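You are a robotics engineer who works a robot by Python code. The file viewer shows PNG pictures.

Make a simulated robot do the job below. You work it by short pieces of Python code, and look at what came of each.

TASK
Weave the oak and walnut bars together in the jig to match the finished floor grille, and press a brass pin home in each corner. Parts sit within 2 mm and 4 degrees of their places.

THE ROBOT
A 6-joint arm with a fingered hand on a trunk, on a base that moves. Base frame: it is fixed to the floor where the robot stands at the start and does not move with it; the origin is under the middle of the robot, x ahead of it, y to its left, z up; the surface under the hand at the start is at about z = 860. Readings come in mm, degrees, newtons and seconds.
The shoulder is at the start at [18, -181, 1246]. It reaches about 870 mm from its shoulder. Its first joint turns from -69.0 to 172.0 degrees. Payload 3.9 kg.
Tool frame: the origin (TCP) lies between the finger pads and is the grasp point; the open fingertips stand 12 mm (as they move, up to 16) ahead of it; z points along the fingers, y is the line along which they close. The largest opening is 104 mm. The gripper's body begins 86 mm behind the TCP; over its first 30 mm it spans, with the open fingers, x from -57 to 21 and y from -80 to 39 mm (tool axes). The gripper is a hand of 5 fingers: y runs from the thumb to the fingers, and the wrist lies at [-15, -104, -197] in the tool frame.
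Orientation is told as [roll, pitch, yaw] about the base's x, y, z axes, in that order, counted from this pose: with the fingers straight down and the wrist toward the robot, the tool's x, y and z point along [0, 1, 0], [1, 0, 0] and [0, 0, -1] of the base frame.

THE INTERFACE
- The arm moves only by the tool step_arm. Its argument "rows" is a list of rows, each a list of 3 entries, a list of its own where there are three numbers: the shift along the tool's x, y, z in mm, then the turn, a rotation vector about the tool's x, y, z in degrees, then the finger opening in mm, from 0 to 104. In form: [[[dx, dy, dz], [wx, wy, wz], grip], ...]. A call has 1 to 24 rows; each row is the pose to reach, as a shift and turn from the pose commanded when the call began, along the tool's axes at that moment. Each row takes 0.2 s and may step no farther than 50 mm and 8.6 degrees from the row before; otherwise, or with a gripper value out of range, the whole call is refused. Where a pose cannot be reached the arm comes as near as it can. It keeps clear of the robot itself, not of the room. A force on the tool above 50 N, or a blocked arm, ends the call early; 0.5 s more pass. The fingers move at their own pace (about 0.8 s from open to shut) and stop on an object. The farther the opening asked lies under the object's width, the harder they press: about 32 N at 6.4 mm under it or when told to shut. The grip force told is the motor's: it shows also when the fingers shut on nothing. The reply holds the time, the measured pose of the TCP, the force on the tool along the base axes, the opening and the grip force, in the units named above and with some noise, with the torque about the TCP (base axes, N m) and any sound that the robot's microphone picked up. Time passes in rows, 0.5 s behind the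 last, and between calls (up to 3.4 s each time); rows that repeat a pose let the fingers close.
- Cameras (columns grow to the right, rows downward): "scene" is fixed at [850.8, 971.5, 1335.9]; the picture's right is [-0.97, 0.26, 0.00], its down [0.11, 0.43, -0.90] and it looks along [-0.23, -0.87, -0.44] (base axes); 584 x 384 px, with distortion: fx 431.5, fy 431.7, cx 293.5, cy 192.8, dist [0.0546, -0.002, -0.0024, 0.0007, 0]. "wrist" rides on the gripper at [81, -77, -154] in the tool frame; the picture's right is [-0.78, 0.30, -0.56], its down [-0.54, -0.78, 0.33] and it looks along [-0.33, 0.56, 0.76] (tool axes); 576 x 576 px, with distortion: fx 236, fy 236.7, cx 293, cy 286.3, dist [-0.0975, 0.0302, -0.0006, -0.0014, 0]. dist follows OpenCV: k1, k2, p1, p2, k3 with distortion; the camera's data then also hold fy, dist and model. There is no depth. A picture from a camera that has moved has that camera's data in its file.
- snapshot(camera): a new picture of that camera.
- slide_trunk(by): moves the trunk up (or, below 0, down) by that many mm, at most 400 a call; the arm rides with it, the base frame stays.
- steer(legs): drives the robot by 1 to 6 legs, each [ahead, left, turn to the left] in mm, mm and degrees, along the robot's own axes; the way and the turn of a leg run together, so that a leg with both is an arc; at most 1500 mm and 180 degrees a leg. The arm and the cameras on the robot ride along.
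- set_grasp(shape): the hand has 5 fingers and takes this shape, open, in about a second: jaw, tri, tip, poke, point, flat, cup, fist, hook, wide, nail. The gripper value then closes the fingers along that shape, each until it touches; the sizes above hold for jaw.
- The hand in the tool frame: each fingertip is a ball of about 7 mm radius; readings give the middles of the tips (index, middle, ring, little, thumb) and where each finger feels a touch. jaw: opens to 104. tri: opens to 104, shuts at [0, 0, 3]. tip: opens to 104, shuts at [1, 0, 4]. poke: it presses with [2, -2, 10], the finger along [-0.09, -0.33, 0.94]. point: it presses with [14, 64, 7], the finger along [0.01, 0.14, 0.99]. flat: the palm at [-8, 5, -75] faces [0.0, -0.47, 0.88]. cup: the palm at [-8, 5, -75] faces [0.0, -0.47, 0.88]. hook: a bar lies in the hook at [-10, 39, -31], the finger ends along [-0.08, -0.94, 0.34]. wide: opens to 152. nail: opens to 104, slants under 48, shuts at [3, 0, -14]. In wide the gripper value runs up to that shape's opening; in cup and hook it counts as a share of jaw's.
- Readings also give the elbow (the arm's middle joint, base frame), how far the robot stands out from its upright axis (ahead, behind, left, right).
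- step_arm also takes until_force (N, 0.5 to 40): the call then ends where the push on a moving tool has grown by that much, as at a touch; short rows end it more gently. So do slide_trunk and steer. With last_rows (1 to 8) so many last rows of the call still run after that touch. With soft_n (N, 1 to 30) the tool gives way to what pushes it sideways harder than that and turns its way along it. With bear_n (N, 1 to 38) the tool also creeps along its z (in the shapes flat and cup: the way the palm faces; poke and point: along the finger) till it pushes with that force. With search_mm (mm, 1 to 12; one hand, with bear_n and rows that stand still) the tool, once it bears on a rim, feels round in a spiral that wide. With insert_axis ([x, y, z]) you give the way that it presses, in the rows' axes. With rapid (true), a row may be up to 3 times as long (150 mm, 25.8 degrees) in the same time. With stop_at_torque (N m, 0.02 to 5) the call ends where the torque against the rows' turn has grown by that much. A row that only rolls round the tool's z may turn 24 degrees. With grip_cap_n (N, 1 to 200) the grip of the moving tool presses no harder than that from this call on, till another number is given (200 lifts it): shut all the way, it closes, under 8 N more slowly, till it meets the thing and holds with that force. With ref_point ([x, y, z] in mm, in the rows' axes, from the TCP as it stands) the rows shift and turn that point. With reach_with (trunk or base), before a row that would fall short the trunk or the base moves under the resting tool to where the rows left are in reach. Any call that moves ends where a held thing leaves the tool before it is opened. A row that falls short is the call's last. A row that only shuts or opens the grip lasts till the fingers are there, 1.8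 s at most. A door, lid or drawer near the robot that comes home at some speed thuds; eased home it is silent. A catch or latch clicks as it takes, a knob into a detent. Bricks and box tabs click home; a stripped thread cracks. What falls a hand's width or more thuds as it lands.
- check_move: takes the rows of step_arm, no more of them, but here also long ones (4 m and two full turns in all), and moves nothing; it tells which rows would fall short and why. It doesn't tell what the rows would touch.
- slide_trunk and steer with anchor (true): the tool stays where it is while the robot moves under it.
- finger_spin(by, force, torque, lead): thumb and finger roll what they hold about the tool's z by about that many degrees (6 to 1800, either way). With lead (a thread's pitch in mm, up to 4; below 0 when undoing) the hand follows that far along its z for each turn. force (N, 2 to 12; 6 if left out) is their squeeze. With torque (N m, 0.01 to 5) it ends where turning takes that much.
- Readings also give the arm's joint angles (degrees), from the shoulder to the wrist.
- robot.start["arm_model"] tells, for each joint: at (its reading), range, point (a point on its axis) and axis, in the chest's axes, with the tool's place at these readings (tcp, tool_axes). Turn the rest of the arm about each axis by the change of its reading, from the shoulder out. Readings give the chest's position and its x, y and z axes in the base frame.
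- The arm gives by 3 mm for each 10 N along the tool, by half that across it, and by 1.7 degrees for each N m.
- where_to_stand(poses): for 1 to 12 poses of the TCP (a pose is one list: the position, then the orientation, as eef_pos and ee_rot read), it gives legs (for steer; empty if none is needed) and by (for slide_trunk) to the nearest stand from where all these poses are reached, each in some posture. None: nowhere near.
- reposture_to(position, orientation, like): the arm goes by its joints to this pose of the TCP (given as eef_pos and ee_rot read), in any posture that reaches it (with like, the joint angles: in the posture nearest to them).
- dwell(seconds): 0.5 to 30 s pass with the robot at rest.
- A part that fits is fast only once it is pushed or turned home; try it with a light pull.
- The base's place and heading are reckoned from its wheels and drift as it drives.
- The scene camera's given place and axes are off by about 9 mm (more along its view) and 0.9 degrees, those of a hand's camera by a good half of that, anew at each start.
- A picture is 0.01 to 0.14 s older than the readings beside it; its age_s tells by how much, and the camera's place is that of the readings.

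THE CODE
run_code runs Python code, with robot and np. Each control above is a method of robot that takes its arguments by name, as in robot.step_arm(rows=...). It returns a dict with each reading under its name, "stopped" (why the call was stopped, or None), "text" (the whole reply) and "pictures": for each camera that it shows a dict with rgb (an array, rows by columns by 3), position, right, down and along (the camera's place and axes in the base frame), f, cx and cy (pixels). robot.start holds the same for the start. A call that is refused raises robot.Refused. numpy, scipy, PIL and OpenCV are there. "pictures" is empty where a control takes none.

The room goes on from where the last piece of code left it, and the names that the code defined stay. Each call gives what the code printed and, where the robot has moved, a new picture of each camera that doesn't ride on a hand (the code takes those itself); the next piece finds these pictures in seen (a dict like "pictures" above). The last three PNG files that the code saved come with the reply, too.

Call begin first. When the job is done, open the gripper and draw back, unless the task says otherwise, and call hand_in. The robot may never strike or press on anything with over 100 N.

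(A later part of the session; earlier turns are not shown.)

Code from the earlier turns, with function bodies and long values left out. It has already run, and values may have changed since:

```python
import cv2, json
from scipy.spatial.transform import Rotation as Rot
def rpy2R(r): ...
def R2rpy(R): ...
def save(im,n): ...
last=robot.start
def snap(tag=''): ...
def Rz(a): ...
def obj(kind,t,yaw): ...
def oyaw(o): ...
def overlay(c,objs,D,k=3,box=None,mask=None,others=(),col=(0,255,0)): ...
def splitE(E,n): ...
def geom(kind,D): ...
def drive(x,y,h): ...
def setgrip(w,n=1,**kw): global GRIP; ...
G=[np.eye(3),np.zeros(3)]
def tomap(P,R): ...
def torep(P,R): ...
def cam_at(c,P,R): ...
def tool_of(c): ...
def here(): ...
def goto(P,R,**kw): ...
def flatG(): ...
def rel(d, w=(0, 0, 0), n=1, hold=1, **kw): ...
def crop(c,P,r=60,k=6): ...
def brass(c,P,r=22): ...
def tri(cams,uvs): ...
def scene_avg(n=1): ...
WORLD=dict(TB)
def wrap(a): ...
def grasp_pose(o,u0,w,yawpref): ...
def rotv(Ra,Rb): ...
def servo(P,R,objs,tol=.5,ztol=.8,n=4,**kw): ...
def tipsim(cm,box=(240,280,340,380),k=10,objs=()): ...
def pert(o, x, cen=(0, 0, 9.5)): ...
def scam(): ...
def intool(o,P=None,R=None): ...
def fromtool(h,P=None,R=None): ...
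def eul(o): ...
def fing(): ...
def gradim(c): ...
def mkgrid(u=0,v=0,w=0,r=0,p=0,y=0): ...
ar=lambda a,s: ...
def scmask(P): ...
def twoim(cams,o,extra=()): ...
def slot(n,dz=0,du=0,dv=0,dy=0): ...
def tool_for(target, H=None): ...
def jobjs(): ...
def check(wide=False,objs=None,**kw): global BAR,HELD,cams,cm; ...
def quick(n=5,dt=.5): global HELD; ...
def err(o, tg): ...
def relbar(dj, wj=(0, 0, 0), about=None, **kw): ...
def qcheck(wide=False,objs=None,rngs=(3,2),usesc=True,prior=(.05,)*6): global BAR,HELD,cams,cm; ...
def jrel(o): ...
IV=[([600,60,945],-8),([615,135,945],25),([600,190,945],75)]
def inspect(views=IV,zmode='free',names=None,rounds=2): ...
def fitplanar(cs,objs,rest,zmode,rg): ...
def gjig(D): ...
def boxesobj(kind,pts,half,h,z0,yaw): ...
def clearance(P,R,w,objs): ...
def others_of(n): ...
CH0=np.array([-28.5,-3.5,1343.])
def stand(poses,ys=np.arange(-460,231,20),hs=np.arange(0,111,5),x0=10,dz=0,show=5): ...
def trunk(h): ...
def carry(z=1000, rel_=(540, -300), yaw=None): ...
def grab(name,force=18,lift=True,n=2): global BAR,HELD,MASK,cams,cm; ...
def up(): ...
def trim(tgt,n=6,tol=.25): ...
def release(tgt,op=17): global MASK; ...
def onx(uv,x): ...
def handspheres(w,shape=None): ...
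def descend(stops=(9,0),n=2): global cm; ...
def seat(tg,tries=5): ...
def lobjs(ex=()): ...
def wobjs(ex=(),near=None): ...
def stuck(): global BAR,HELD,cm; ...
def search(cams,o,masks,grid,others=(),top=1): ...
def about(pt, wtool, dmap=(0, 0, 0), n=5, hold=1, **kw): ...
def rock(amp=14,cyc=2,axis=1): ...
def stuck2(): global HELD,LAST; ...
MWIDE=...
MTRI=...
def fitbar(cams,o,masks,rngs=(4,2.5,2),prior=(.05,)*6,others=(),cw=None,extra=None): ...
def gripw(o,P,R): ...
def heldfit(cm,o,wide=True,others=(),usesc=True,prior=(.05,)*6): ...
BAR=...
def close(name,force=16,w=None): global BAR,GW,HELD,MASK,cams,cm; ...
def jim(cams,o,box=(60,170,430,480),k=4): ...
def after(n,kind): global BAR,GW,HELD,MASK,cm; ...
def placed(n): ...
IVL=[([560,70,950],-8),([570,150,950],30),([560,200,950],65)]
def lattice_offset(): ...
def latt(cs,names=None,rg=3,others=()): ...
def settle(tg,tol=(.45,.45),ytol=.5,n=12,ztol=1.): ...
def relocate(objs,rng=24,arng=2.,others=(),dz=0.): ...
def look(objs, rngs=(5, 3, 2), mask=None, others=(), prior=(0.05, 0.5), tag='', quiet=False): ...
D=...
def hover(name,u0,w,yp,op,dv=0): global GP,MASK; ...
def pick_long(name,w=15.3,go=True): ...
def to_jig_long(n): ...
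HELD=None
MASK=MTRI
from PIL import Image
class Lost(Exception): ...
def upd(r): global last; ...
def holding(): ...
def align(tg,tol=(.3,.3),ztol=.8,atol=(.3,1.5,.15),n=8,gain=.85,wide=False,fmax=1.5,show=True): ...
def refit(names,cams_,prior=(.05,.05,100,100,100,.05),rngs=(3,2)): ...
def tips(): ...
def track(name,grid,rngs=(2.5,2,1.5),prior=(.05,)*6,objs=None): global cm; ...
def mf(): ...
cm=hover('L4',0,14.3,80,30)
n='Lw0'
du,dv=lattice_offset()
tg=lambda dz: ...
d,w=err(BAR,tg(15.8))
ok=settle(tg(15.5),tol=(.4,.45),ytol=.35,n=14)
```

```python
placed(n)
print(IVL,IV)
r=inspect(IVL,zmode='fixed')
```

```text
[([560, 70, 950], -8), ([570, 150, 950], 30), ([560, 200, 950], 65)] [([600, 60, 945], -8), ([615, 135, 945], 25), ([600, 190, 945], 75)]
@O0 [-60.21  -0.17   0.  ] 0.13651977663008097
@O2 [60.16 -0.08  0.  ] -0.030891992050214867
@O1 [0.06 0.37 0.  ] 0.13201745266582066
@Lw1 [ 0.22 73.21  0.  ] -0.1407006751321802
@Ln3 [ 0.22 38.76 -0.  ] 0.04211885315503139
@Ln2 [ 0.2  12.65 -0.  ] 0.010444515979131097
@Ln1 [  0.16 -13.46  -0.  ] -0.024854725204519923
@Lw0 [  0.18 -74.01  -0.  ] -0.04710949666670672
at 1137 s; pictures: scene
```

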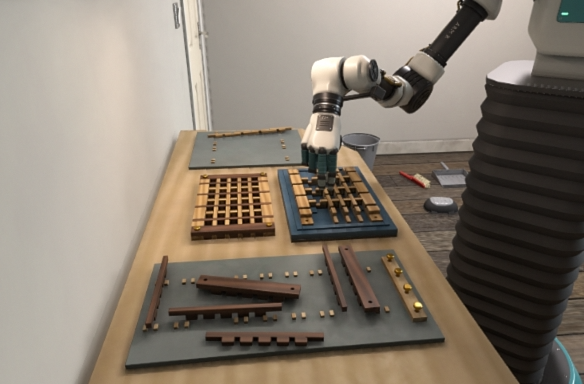

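```python
flatG();goto([560,120,990],20)
ims=[]
def grab(t):
    c=snap();im=np.array(Image.fromarray(c['rgb']).crop((200,200,420,420)).resize((440,440),Image.LANCZOS));cv2.putText(im,t,(5,20),0,.7,(255,255,0),2);ims.append(im);print(t,last['grip_width'],last['fingertips'])
upd(robot.set_grasp(shape='nail'));SHAPE='nail'
for w in (48,30,19,8):
    setgrip(w,3);grab('nail %d'%w)
upd(robot.set_grasp(shape='poke'));grab('poke')
upd(robot.set_grasp(shape='point'));grab('point')
save(np.vstack([np.hstack(ims[:3]),np.hstack(ims[3:])]),'t.png')
print(last['text'][:700])
```

```text
nail 48 48.0 [[1.3, 30.8, -14.3], [-8.7, -4.4, -47.2], [-24.4, -8.1, -55.5], [-35.5, -7.4, -62.0], [0.5, -31.9, -13.8]]
nail 30 29.3 [[1.6, 21.8, -14.4], [-8.7, -4.4, -47.2], [-24.4, -8.1, -55.5], [-35.5, -7.4, -62.0], [1.9, -22.9, -14.9]]
nail 19 19.4 [[3.0, 15.8, -14.3], [-8.7, -4.4, -47.2], [-24.4, -8.1, -55.5], [-35.5, -7.4, -62.0], [3.7, -17.9, -14.6]]
nail 8 8.4 [[3.3, 10.9, -14.4], [-8.7, -4.4, -47.2], [-24.4, -8.1, -55.5], [-37.0, -7.6, -61.5], [2.5, -12.3, -14.4]]
poke 0.1 [[1.9, 0.8, 3.5], [-9.5, -2.9, -47.0], [-25.5, -6.3, -54.5], [-37.4, -9.1, -61.9], [5.6, -2.4, -40.9]]
point 0.1 [[14.7, 62.2, -0.2], [-9.4, -6.8, -57.3], [-25.1, -10.4, -62.9], [-37.0, -10.3, -66.7], [18.2, 30.8, -27.0]]
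time_s: 1152.8
eef_pos: [557.8, 111.6, 993.0]
ee_rot: [-0.2, 0.2, 20.4]
force: [-0.3, 0.1, 0.3]
mean force: [-0.02, 0.1, 0.21]
moment: [0.0, -0.01, 0.05]
grip_width: 0.1
finger_force: 0.0
shape: point
fingertips: [[14.7, 62.2, -0.2], [-9.4, -6.8, -57.3], [-25.1, -10.4, -62.9], [-37.0, -10.3, -66.7], [18.2, 30.8, -27.0]]
joint angles: [8.9, 31.6, 0.0, 109.0, 16.1, -82.7, 28.2]
elbow: [230.8, -104.3, 1069.4]
trunk travel left (down, up): [-446.0, 11.0]
robot x, y, heading: [-62.6, 107.0, 40.6]
stands out: [545.0, 302.0, 284.0, 470.0]
chest position: [-81.5, 85.1, 1342.0]
chest axes: [[0.7555, 0.6551, -0.0011], [-0.6551, 0.7555, 0.0032], [0.0029, -0.0017, 1.0]]
at 1153 s; pictures: scene, t.png
```

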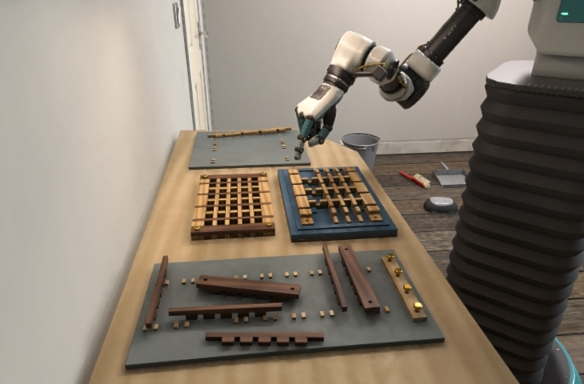

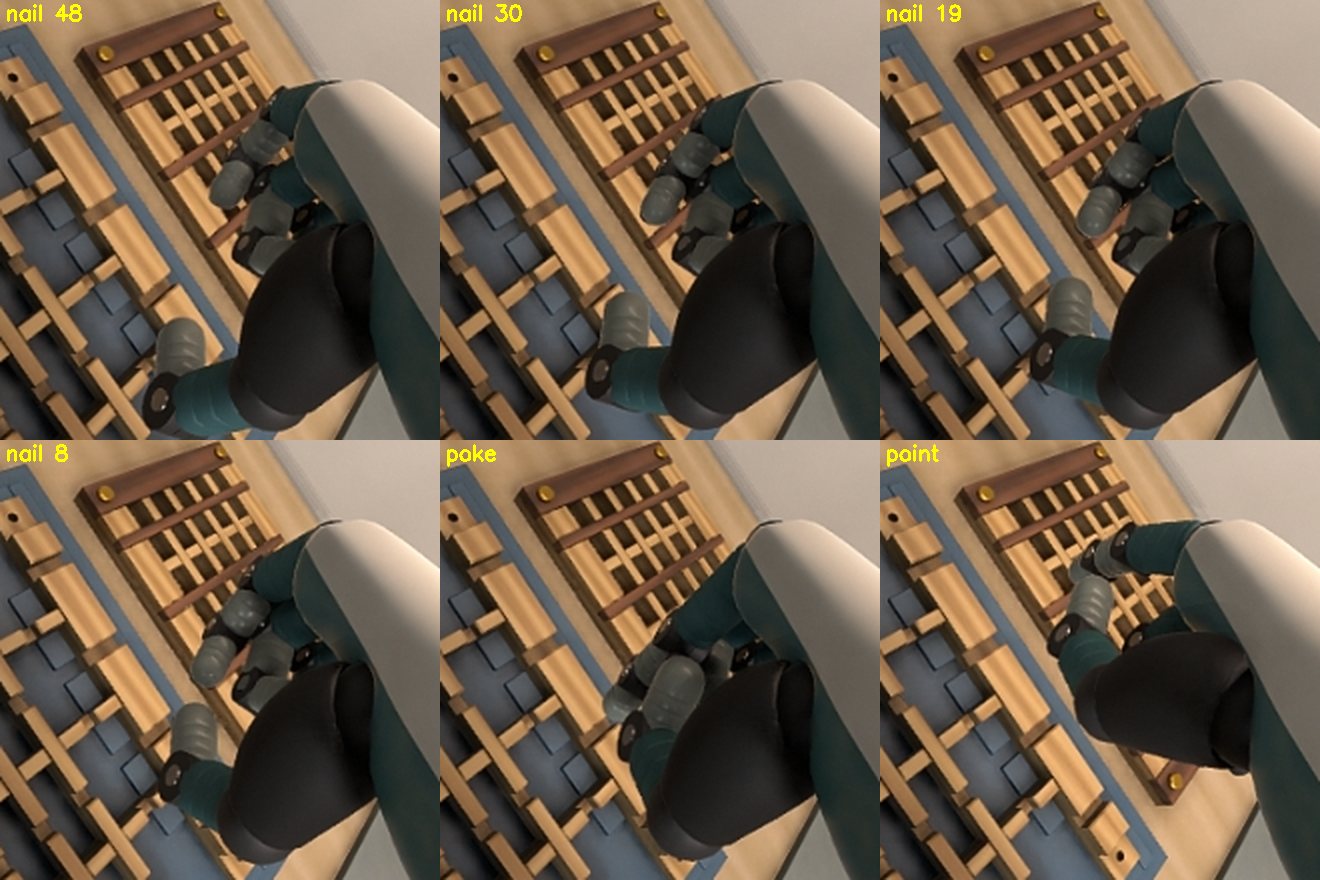

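```python
upd(robot.set_grasp(shape='tri'));SHAPE='tri';setgrip(28,2);MASK=MTRI
LT=WORLD['LT'];print(geom('LT',D)[1] if len(geom(LT['kind'],D))>1 else None, LT['kind'])
for sx in(-1,1):
    for sy in(-1,1): print(LT['t']+LT['R']@[sx*D['TL']/2,sy*D['TW']/2,0])
```

```text
[[-140.24  -64.56   -3.95    3.95    0.      9.51]
 [ -55.44   -4.56   -3.95    3.95    0.      9.51]
 [   4.56   55.44   -3.95    3.95    0.      9.51]
 [  64.56  140.24   -3.95    3.95    0.      9.51]
 [  94.56  115.54   -3.95    3.95    9.51   19.03]
 [  34.56   85.44   -3.95    3.95    9.51   19.03]
 [ -25.44   25.44   -3.95    3.95    9.51   19.03]
 [ -85.44  -34.56   -3.95    3.95    9.51   19.03]
 [-115.54  -94.56   -3.95    3.95    9.51   19.03]] tray
[ 464.22 -393.09  866.3 ]
[506.46 -96.62 866.3 ]
[ 800.64 -441.03  866.3 ]
[ 842.89 -144.56  866.3 ]
at 1156 s; pictures: scene
```

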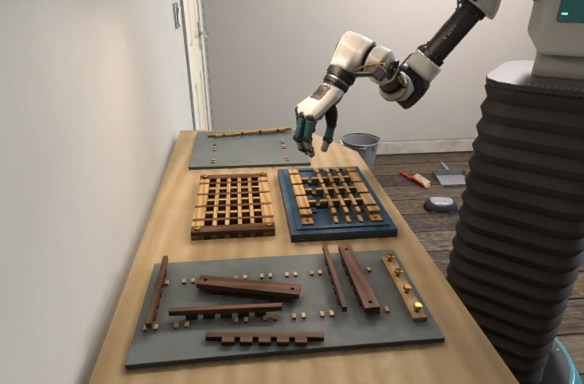

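```python
poses=[(np.array([617,-373,879.]),rpy2R([0,0,90.6])),(np.array([600,-260,890.]),rpy2R([0,0,90])),(np.array([600,-260,890.]),rpy2R([0,0,-8])),(np.array([485,-245,879.]),rpy2R([0,0,-8])),(np.array([465,-245,875.]),rpy2R([0,0,-8]))]
for x0 in (8,-20,-50): stand(poses,x0=x0,show=3)
print(last['robot x, y, heading'],G[1],CH0)
```

```text
stand -38 -340 55 margin 31 [ -8.  64.  73. 101. -56. -66.]
  stand -32 -300 50 margin 30 [ -1.  60.  71.  97. -62. -69.]
  stand -49 -420 60 margin 29 [ -3.  60.  73.  93. -56. -58.]
  stand -60 -300 50 margin 34 [ 11.  55.  60.  91. -70. -74.]
  stand -69 -360 55 margin 32 [  8.  56.  62.  91. -66. -69.]
  stand -55 -260 45 margin 32 [ 18.  52.  55.  85. -75. -79.]
  stand -101 -380 55 margin 34 [ 28.  49.  41.  79. -73. -78.]
  stand -99 -360 55 margin 33 [ 24.  52.  44.  82. -73. -78.]
  stand -90 -300 55 margin 33 [ 14.  58.  46.  94. -71. -82.]
[-62.6, 107.0, 40.6] [ 0.3   5.58 -0.61] [ -28.5   -3.5 1343. ]
at 1156 s; pictures: none, as the robot has not moved
```

```python
flatG();carry(1000,(560,-300),yaw=30)
drive(-55,-300,50);flatG()
goto([620,-365,945],88,step=25,astep=4)
ca=relocate(wobjs())
goto([610,-350,915],70);cb=look(wobjs(),rngs=(4,3,2))
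goto([617,-373,912],90.6);cc=look(wobjs(),rngs=(4,3,2));cm=cc
refit(['L5'],[ca,cb,cc],(.05,)*6)
save(overlay(cm,wobjs(),D,3,(40,170,430,500),MASK),'w.png')
```

```text
base [-58.3, -301.8, 50.2] None [620.0, 308.0, 284.0, 413.0]
relocate [-3.  -6.   0.  -0.5] score 3.86 next 3.35
look 545 tool [ 617.26 -366.25  943.73] [-0.27 -0.2  87.16] shift [-0.81  0.13  0.43] res 0.12 n 167 
look 546 tool [ 610.36 -350.5   914.62] [ 0.13  0.37 70.19] shift [-0.55  0.8  -0.37] res 0.09 n 163 
look 547 tool [ 615.19 -375.92  910.95] [ 0.   -0.36 90.81] shift [ 0.35 -0.76 -0.25] res 0.18 n 182 
L5 moved [-0.06 -0.35 -0.11 -3.14 -0.03  0.27] res 0.12 [103, 50, 118] [ 629.97 -383.11  873.62] [-91.04   1.22   0.64]
at 1170 s; pictures: scene, w.png
```

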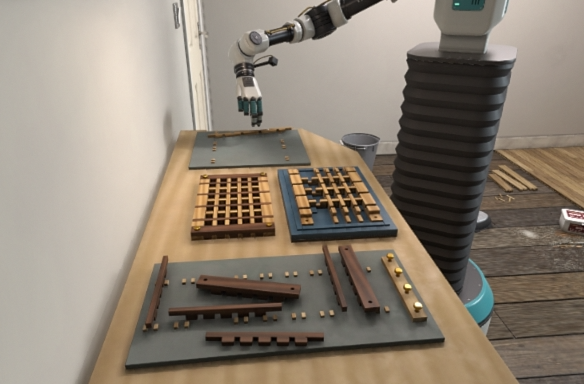

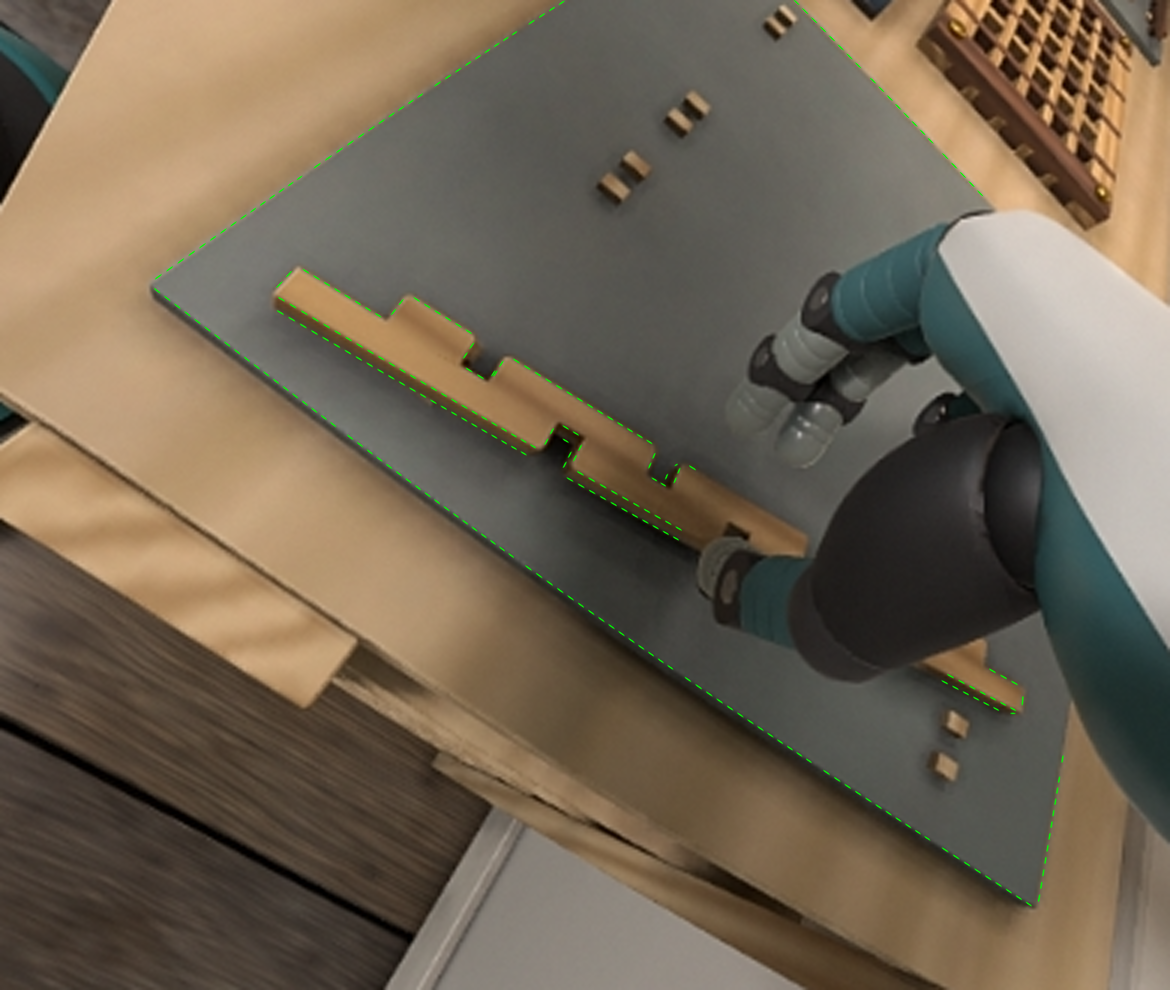

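```python
o=WORLD['L5'];c=o['t']+o['R']@[-13,0,9.5];print(c)
P=np.array([c[0],c[1],879.6]);R=rpy2R([0,0,oyaw(o)+90]);print(P,R2rpy(R))
cm=servo(P+[0,0,12],R,wobjs(),rngs=(3,2),tol=.6)
d=P+[0,0,1]-here()[0];rel(d,n=7,until_force=2);cm=look(wobjs(),rngs=(3,2));print(last.get('touch'),mf())
cm=servo(P,R,wobjs(),rngs=(3,2),tol=.8,ztol=.5,n=2);print(last.get('touch'),mf());print(tips()[[0,1,4]])
save(overlay(cm,wobjs(),D,3,(40,170,430,500),MASK),'w.png')
```

```text
[ 616.87 -373.76  873.72]
[ 616.87 -373.76  879.6 ] [ 0.    0.   90.64]
servo 2 left [ 0.16 -0.14 -0.45] [ 0.11  0.14 -0.19]
look 551 tool [ 616.57 -374.05  880.26] [-0.05  0.14 90.84] shift [-0.69 -0.03  0.41] res 0.16 n 193 
None [-0.41  0.19  0.21]
servo 2 left [-1.2  -0.84 -0.15] [ 0.08 -0.05  0.28]
None [-0.53 -0.47  0.15]
[[ 609.03 -351.68  876.63]
 [ 626.43 -351.87  875.72]
 [ 617.9  -395.23  877.08]]
at 1179 s; pictures: scene, w.png
```

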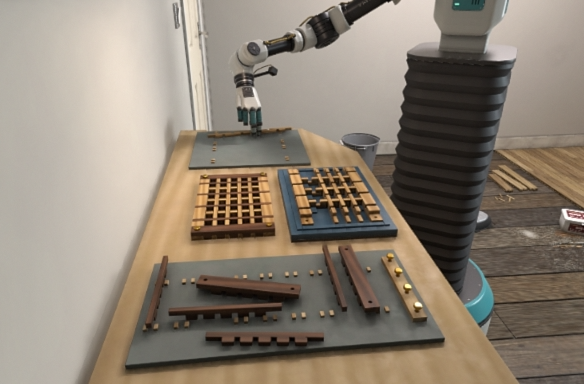

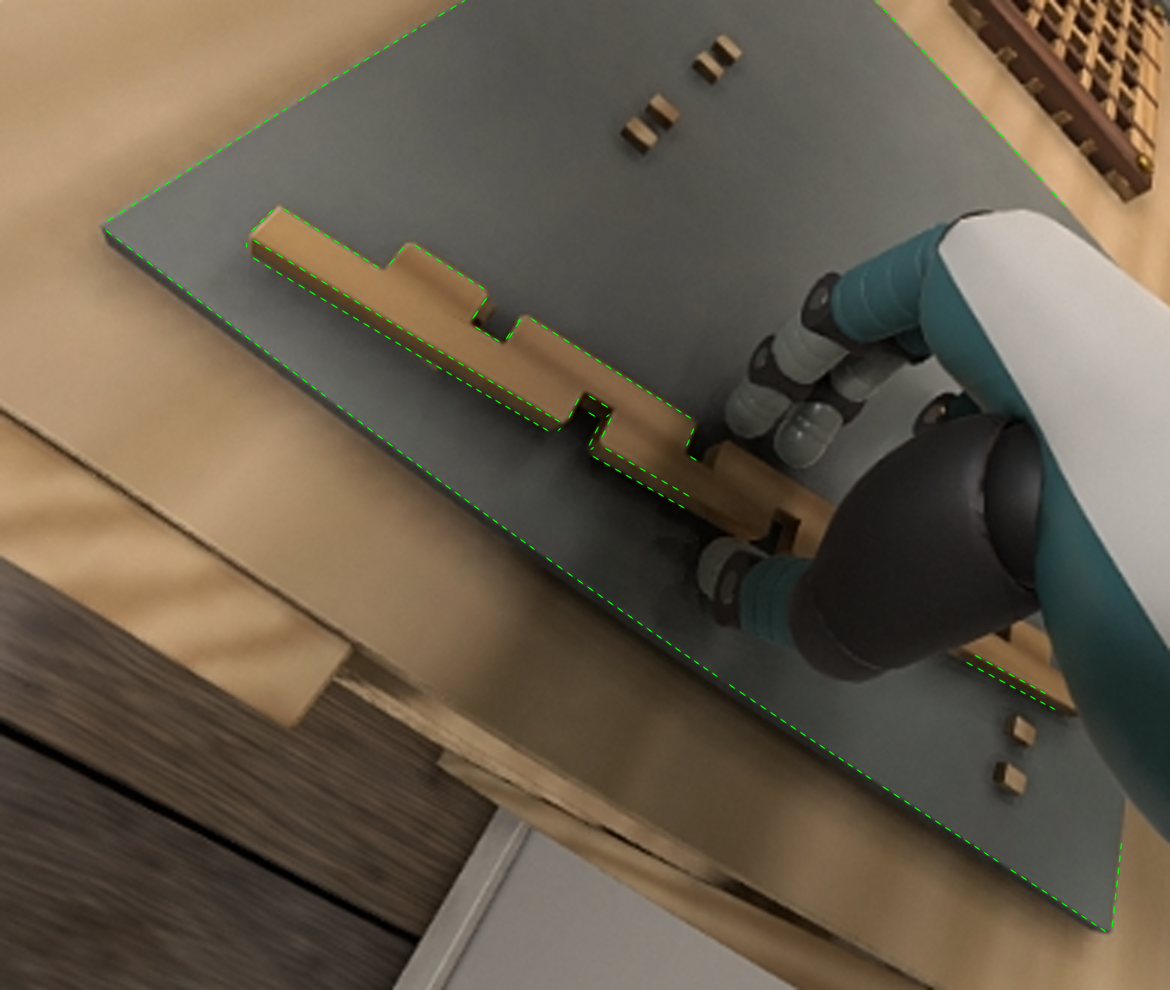

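```python
about([0,0,3.6],[1.2*np.sign((here()[1].T@np.cross([0,0,-1.],-here()[1][:,1])*-1)[0]),0,0],n=1)
print(R2rpy(here()[1]),here()[1][:,1])
rel([-.8,-.5,-4],n=8,until_force=1.5);cm=look(wobjs(),rngs=(3,2));print(last.get('touch'),mf());print(tips()[[0,1,4]])
```

```text
[-0.25 -1.62 90.27] [-0.    1.    0.03]
STOP stopped in row 3: the force on the tool changed by as much as was asked; the commanded pos
look 555 tool [ 616.93 -373.97  879.08] [-0.08 -1.54 90.38] shift [-1.01  0.65 -0.98] res 0.17 n 189 
None [ 0.21 -0.14  0.09]
[[ 607.9  -352.65  876.54]
 [ 625.3  -352.81  875.65]
 [ 616.78 -396.19  875.78]]
at 1181 s; pictures: scene
```

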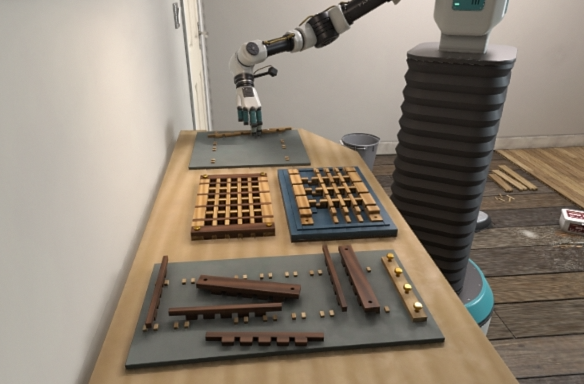

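```python
setgrip(28,4,bear_n=2);cm=look(wobjs(),rngs=(3,2));print(last.get('touch'),mf(),last['stopped']);print(tips()[[0,1,4]])
```

```text
look 556 tool [ 617.43 -373.26  878.91] [-0.   -1.44 90.4 ] shift [ 0.78 -0.59  0.53] res 0.17 n 194 
[None, None, None, None, [3.6, -26.4, 12.4]] [ 0.05 -0.02  2.67] None
[[ 608.38 -351.95  876.34]
 [ 625.78 -352.1   875.44]
 [ 617.28 -395.48  875.65]]
at 1183 s; pictures: scene
```

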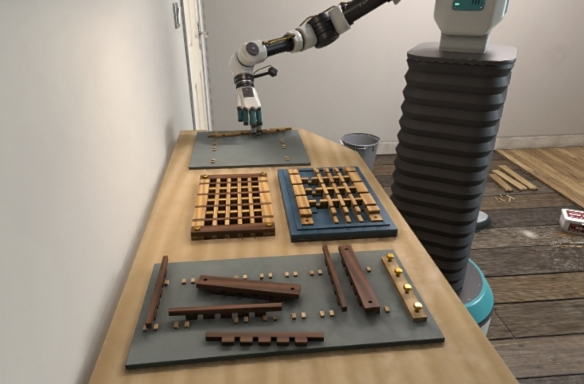

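```python
setgrip(0,grip_cap_n=4);fing()
setgrip(0,2,grip_cap_n=10);fing()
MASK=MWIDE
track('L5',mkgrid(ar(1,1),ar(1,1),ar(3,1),ar(6,3),ar(2,.5),ar(1,.5)))
o=WORLD['L5'];P_,R_=here()
print('touch in bar',[((P_+R_@np.array(t)-o['t'])@o['R']).round(1) for t in last['touch'] if t is not None]);print(tips()[[0,1,4]])
save(overlay(cm,wobjs(),D,3,(40,170,430,500),MASK),'w.png')
```

```text
w 12.3 ff 3.8 [[9.0, 11.2, 4.5], [-9.0, 12.4, 4.3], [-0.1, -18.8, 3.4]] [[8.7, 6.0, 4.0], [-8.6, 5.6, 4.0], None, None, [0.6, -16.7, 7.2]] F [-0.3, -0.4, 3.0]
w 11.8 ff 10.1 [[9.0, 11.2, 4.5], [-9.0, 12.4, 4.3], [-0.2, -18.2, 3.1]] [[9.0, 6.6, 5.2], [-9.0, 7.7, 3.0], None, None, [0.8, -12.4, 3.9]] F [0.5, -1.2, 3.8]
L5 [ 0.   1.  -2.   0.  -1.   0.5] [ 629.99 -385.92  874.01] [-92.53   1.02   1.12] res 0.10 [124] sd [0.06 0.49 0.24 0.26 0.15 0.31]
touch in bar [array([-21.4,  -0.7,  18. ]), array([-3.1, -3.1, 19.4]), array([-13.8,  -0.9,  -1. ])]
[[ 608.39 -362.74  875.15]
 [ 626.38 -361.43  875.35]
 [ 617.78 -392.11  875.83]]
at 1185 s; pictures: scene, w.png
```

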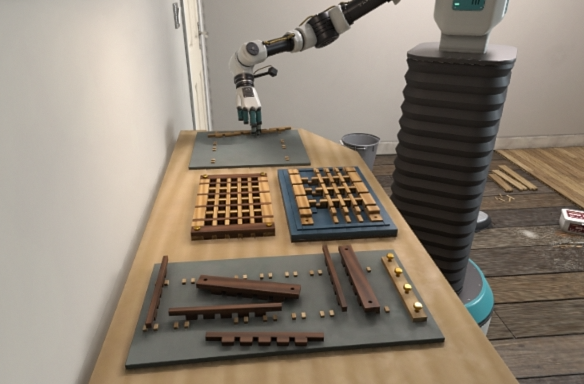

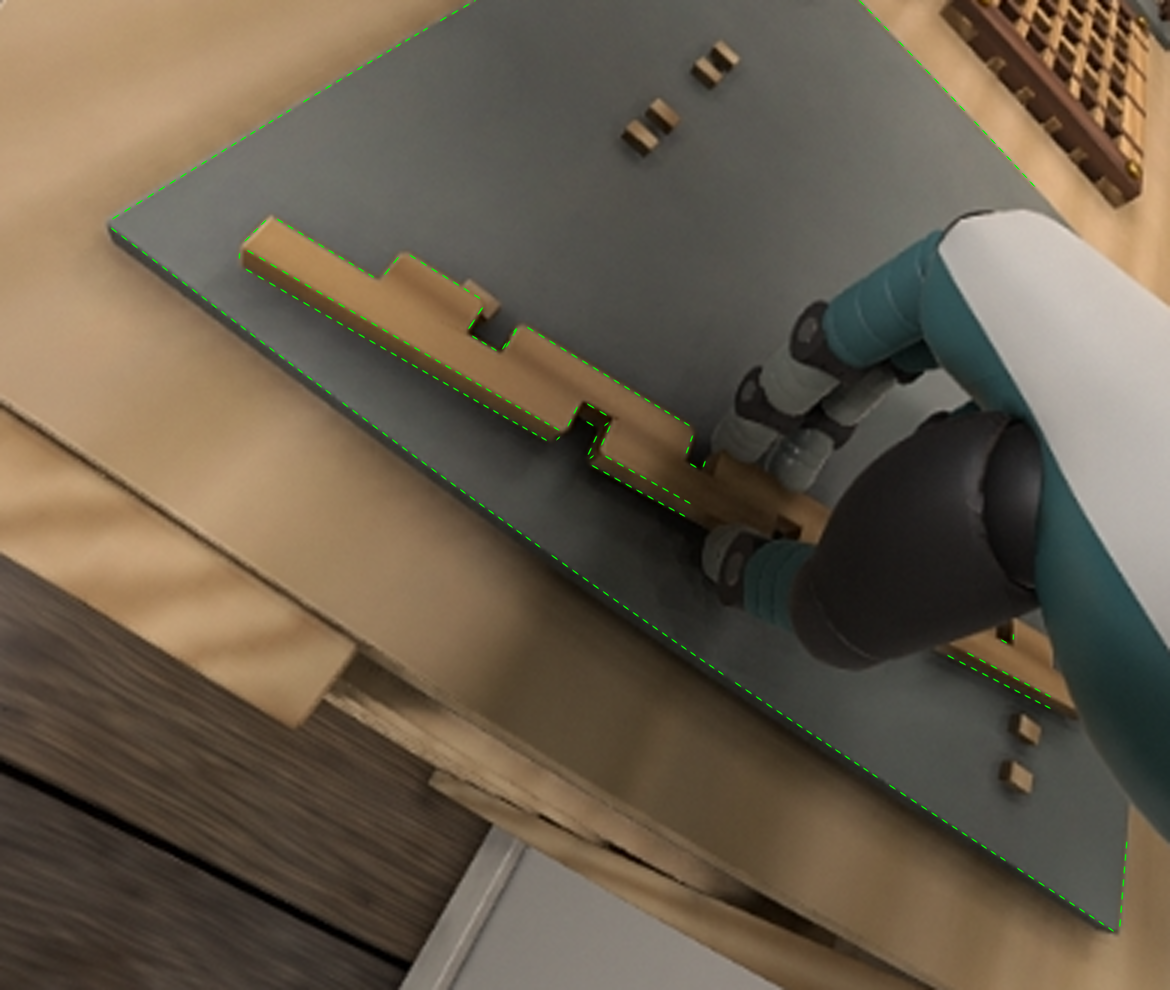

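```python
HELD=intool(WORLD['L5']);GW=None;H0=HELD
rel([0,0,10.5],n=7);fing()
WORLD['L5']=fromtool(HELD);track('L5',mkgrid(ar(1,1),ar(1,1),ar(3,1),ar(6,3),ar(2,.5),ar(1,.5)));HELD=intool(WORLD['L5']);print(H0['t'],eul(H0),HELD['t'],eul(HELD))
o=WORLD['L5'];P_,R_=here()
print('touch in bar',[((P_+R_@np.array(t)-o['t'])@o['R']).round(1) for t in last['touch'] if t is not None])
save(overlay(cm,wobjs(),D,3,(40,170,430,500),MASK),'w.png')
```

```text
w 11.7 ff 10.3 [[9.0, 11.2, 4.5], [-9.0, 12.4, 4.3], [-0.2, -18.2, 3.1]] [[8.9, 6.1, 5.6], [-8.3, 7.4, 2.8], None, None, [0.0, -12.4, 3.0]] F [0.7, 0.3, -0.2]
L5 [ 0.   1.   0.   0.  -1.5 -1. ] [ 630.59 -384.98  884.19] [-92.55  -1.82   2.04] res 0.12 [122] sd [0.07 0.59 0.28 0.27 0.17 0.35]
[-12.46 -12.14   5.05] [ 86.1   -0.93 179.26] [-12.6  -12.31   3.7 ] [ 85.99   1.82 178.28]
touch in bar [array([-21.8,  -0.9,  18.6]), array([-3.3, -2.7, 19.2]), array([-12.4,  -1.8,   0.6])]
at 1187 s; pictures: scene, w.png
```

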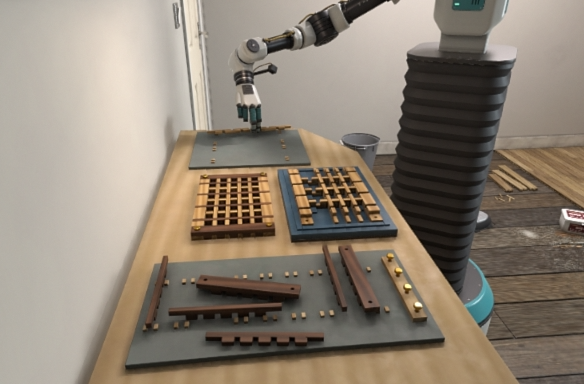

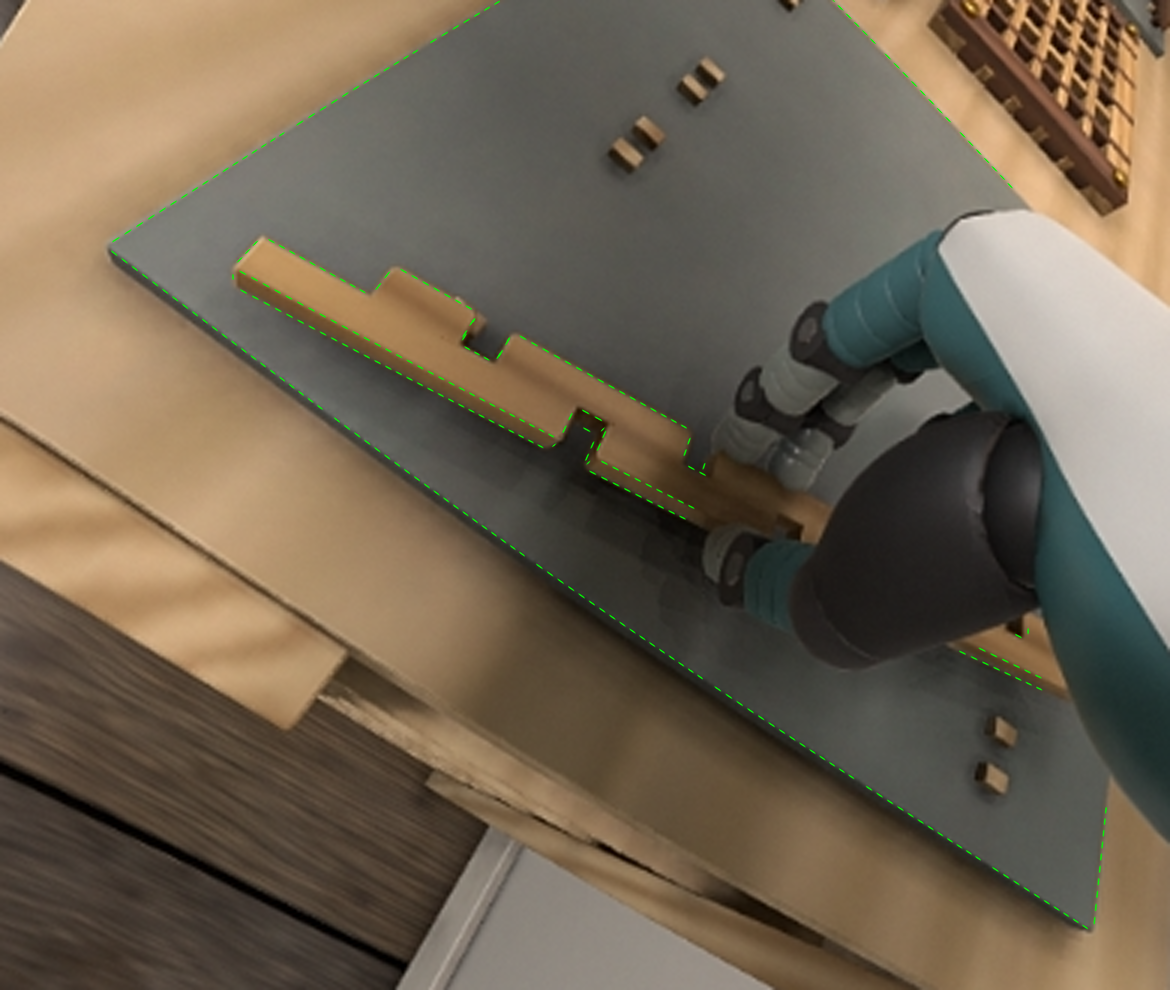

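```python
Rx=lambda a:Rot.from_euler('x',a,degrees=True).as_matrix()
def toolfor1(t): 
    R=t['R']@HELD['R'].T;return t['t']-R@HELD['t'],R
def heldtrack(name):
    global HELD
    WORLD[name]=fromtool(HELD);track(name,mkgrid(ar(1,1),ar(1,1),ar(3,1),ar(6,3),ar(3,.5),ar(3,.5)));HELD=intool(WORLD[name])
    o=WORLD[name];P_,R_=here()
    print('  held',HELD['t'],eul(HELD),'touch in bar',[((P_+R_@np.array(t)-o['t'])@o['R']).round(1) for t in (last.get('touch') or []) if t is not None])
EDGE=LT['t']+LT['R']@[-D['TL']/2,0,0];ly=oyaw(LT);print(EDGE)
goto(*toolfor1(obj('Ln',[615,-275,886],Rz(0)@Rx(-90))),step=12,astep=3)
goto(*toolfor1(obj('Ln',[560,-258,886],Rz(ly-90)@Rx(-90))),step=12,astep=4.5)
flatG();heldtrack('L5')
save(overlay(cm,wobjs(),D,2,(0,100,500,560),MASK),'w.png')
```

```text
[ 485.34 -244.86  866.3 ]
L5 [-1.   1.   1.   3.   0.   0.5] [ 561.82 -258.45  882.18] [-88.25   1.18 -97.58] res 0.08 [128] sd [0.05 0.69 0.29 0.24 0.18 0.42]
  held [-13.   -11.1    7.74] [ 87.95   0.52 178.2 ] touch in bar [array([-21.6,  -2.6,  17. ]), array([-3.7, -5.3, 17.5]), array([-13.6,  -4. ,  -0.3])]
at 1196 s; pictures: scene, w.png
```

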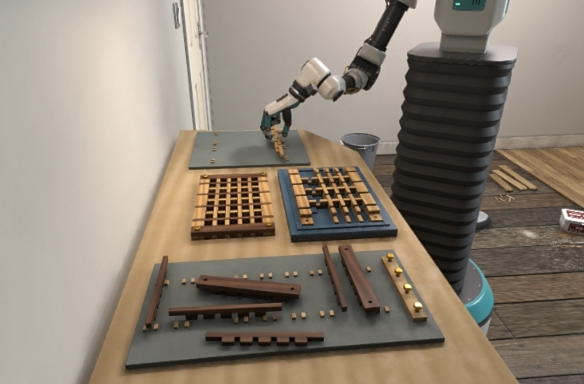

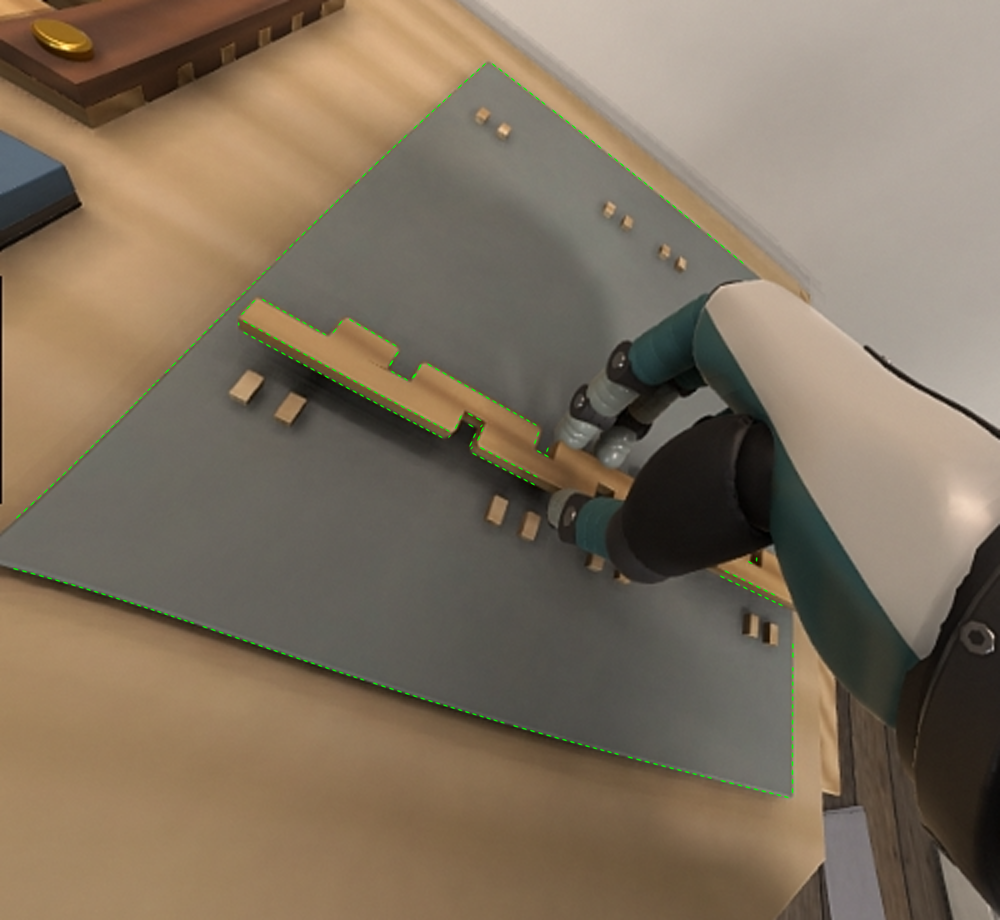

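```python
print(last['touch'],last['fingertips'])
def edge_target(s,z,tilt=0): return obj('Ln',[*(EDGE+LT['R']@[-s,0,0])[:2],z],Rz(ly-90)@Rx(-90+tilt))
goto(*toolfor1(edge_target(3,883)),step=12,astep=3)
goto(*toolfor1(edge_target(4,875)),step=3,astep=3,until_force=2.5)
heldtrack('L5');print(last['touch'],mf(),tips()[[0,1,4]]);print('s',(EDGE-WORLD['L5']['t'])@LT['R'])
save(overlay(cm,wobjs(),D,2,(0,100,500,560),MASK),'w.png')
```

```text
[[9.1, 5.3, 5.9], [-8.7, 6.5, 3.1], None, None, [0.6, -11.7, 3.9]] [[9.0, 11.2, 4.5], [-8.9, 11.9, 4.4], [-25.5, -5.5, -65.2], [-37.3, -4.9, -70.8], [0.2, -17.4, 3.5]]
L5 [ 1.  -1.  -1.   0.  -0.5 -1. ] [ 481.44 -245.05  877.24] [-91.57  -0.18 -97.29] res 0.15 [125] sd [0.05 0.62 0.29 0.26 0.17 0.37]
  held [-13.22 -11.27   5.97] [ 86.21   0.65 177.3 ] touch in bar [array([-21.1,  -2.2,  18.9]), array([-3.6, -3.1, 17.7]), array([-12.8,  -2.4,   0.2])]
[[8.8, 6.7, 5.3], [-8.8, 6.4, 4.1], None, None, [-0.4, -11.5, 3.7]] [0.38 0.14 0.2 ] [[ 507.34 -227.07  879.79]
 [ 504.93 -244.82  879.74]
 [ 478.25 -230.59  880.23]]
s [  3.84   0.74 -10.94]
at 1200 s; pictures: scene, w.png
```

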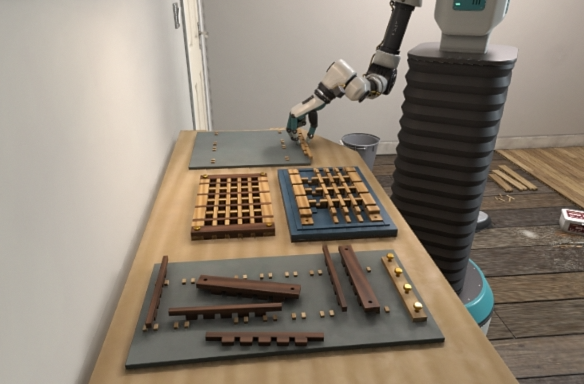

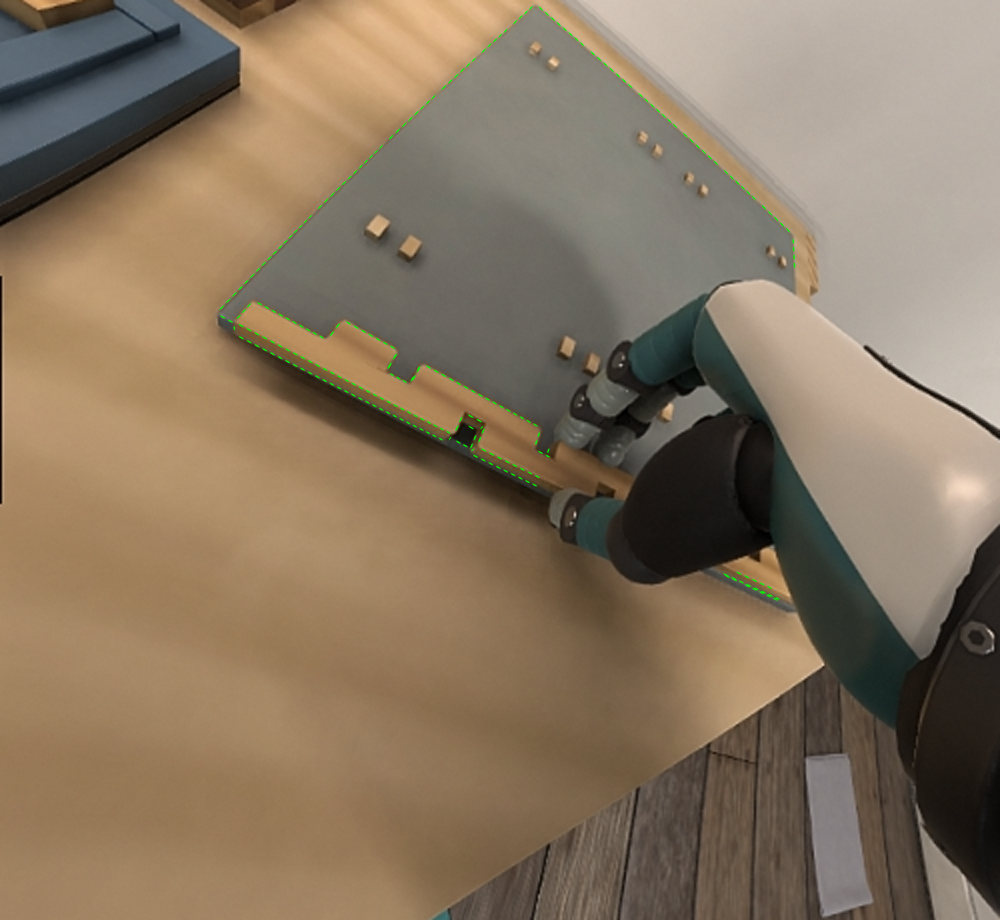

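```python
rel(LT['R']@[-1,0,-3.6],[0,0,-.8],n=4,until_force=2);print(last['touch'],mf())
setgrip(30,2);HELD=None;MASK=MTRI
def lean(name,cams_,o0,kind=None):
    pass
WORLD['L5']=edge_target(5,870.25)
track('L5',mkgrid(ar(3,1),0,ar(5,.7),0,ar(2,.25),0),prior=(.05,5,.05,5,.05,5));print('s',(EDGE-WORLD['L5']['t'])@LT['R']);print(tips()[[0,1,4]])
save(overlay(cm,wobjs(),D,3,(60,200,430,480),MASK),'w.png')
```

```text
[[8.3, 6.5, 4.9], [-8.9, 6.4, 4.5], None, None, [0.9, -12.0, 4.0]] [-0.5  0.3 -0.7]
L5 [ 0.   0.  -1.5  0.   1.   0. ] [ 478.89 -244.01  870.23] [-90.    -0.04 -99.25] res 0.13 [124] sd [0.05 0.04 0.04 0.04 0.03 0.04]
s [ 6.5   0.07 -3.93]
[[ 516.64 -229.71  876.02]
 [ 512.9  -246.21  876.44]
 [ 471.56 -229.9   875.6 ]]
at 1203 s; pictures: scene, w.png
```

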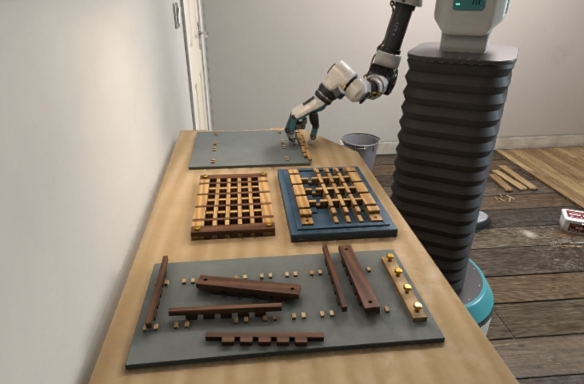

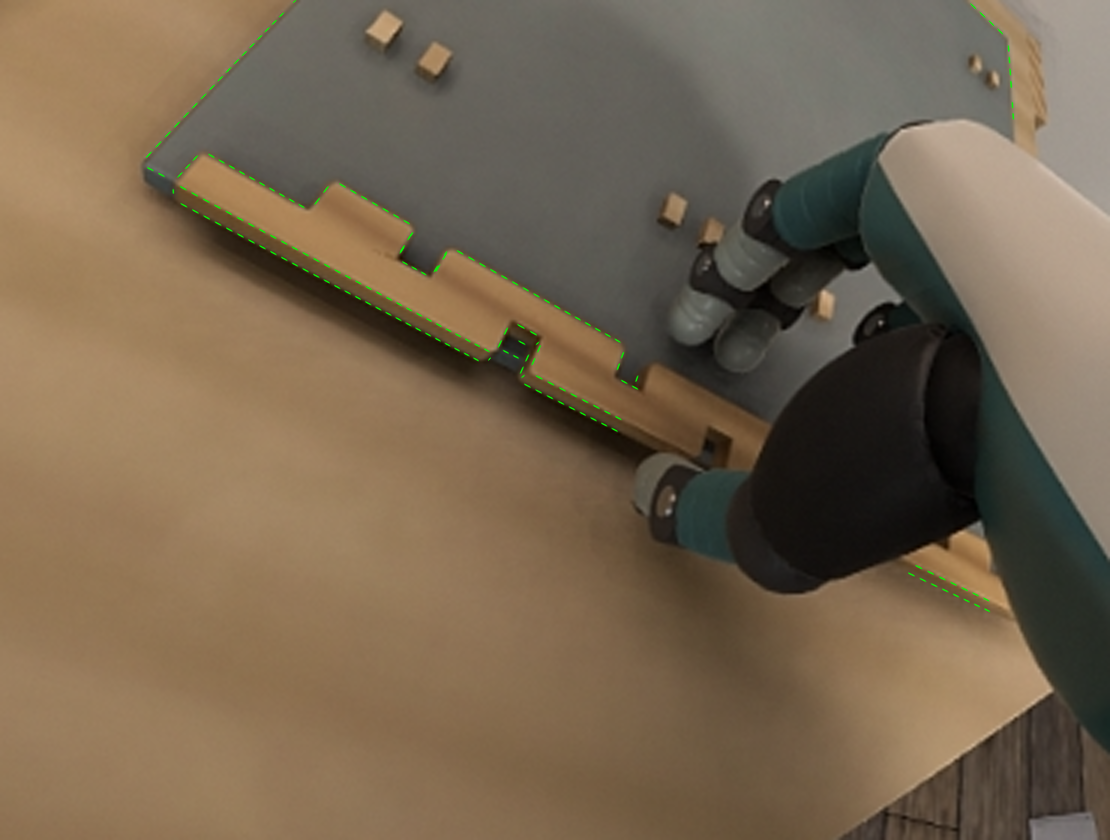

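```python
LR=LT['R']
def E2map(s,u,z): return EDGE*[1,1,0]+LR@[-s,-u,0]+[0,0,z]
def map2E(p): 
    q=(np.array(p)-EDGE*[1,1,0])@LR;return q*[-1,-1,1]
def barE(o):
    # s of the bottom's lower edge at both ends, lean angle, yaw off the edge
    A=[map2E(o['t']+o['R']@[u,3.95,0]) for u in(-140,0,140)];w=o['R'][:,2]
    return np.array(A).round(1),'lean %.1f'%np.degrees(np.arctan2(w[2],w@LR[:,0]))
setgrip(40,2);rel([0,0,3],n=1)
R=rpy2R([0,0,ly+10]);idx=np.array(last['fingertips'][0]);P=E2map(-24,-50,876.3)-R@idx
cm=servo(P+[0,0,2],R,wobjs(),rngs=(3,2),tol=.8,n=2)
rel(P-here()[0],n=2,until_force=2);cm=look(wobjs(),quiet=True,rngs=(3,2));print(map2E(tips()[[0,1,4]]),last.get('touch'),mf())
s0=map2E(tips()[0])[0];rel(LR@[-(-18.6-s0),0,0],n=5,until_force=2)
track('L5',mkgrid(ar(1,1),0,ar(4,.7),0,ar(2,.25),0),prior=(.05,5,.05,5,.05,5));print(barE(WORLD['L5']),map2E(tips()[[0,1,4]]))
save(overlay(cm,wobjs(),D,3,(60,200,430,480),MASK),'w.png')
```

```text
servo 2 left [-0.16 -0.51 -0.07] [-0.04 -0.18 -0.3 ]
[[-22.9  -50.42 876.92]
 [-25.08 -35.06 876.4 ]
 [ 29.55 -32.55 877.5 ]] None [-0.14 -0.29  0.29]
L5 [ 0.    0.   -0.5   0.   -0.75  0.  ] [ 478.18 -244.42  870.21] [-90.    -0.06 -98.54] res 0.11 [101] sd [0.07 0.04 0.04 0.04 0.03 0.04]
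(array([[   6.1, -139.4,  866.1],
       [   7.2,    0.6,  866.3],
       [   8.2,  140.6,  866.4]]), 'lean 0.0') [[-19.27 -50.58 875.72]
 [-21.47 -35.22 875.19]
 [ 33.16 -32.65 876.3 ]]
at 1212 s; pictures: scene, w.png
```

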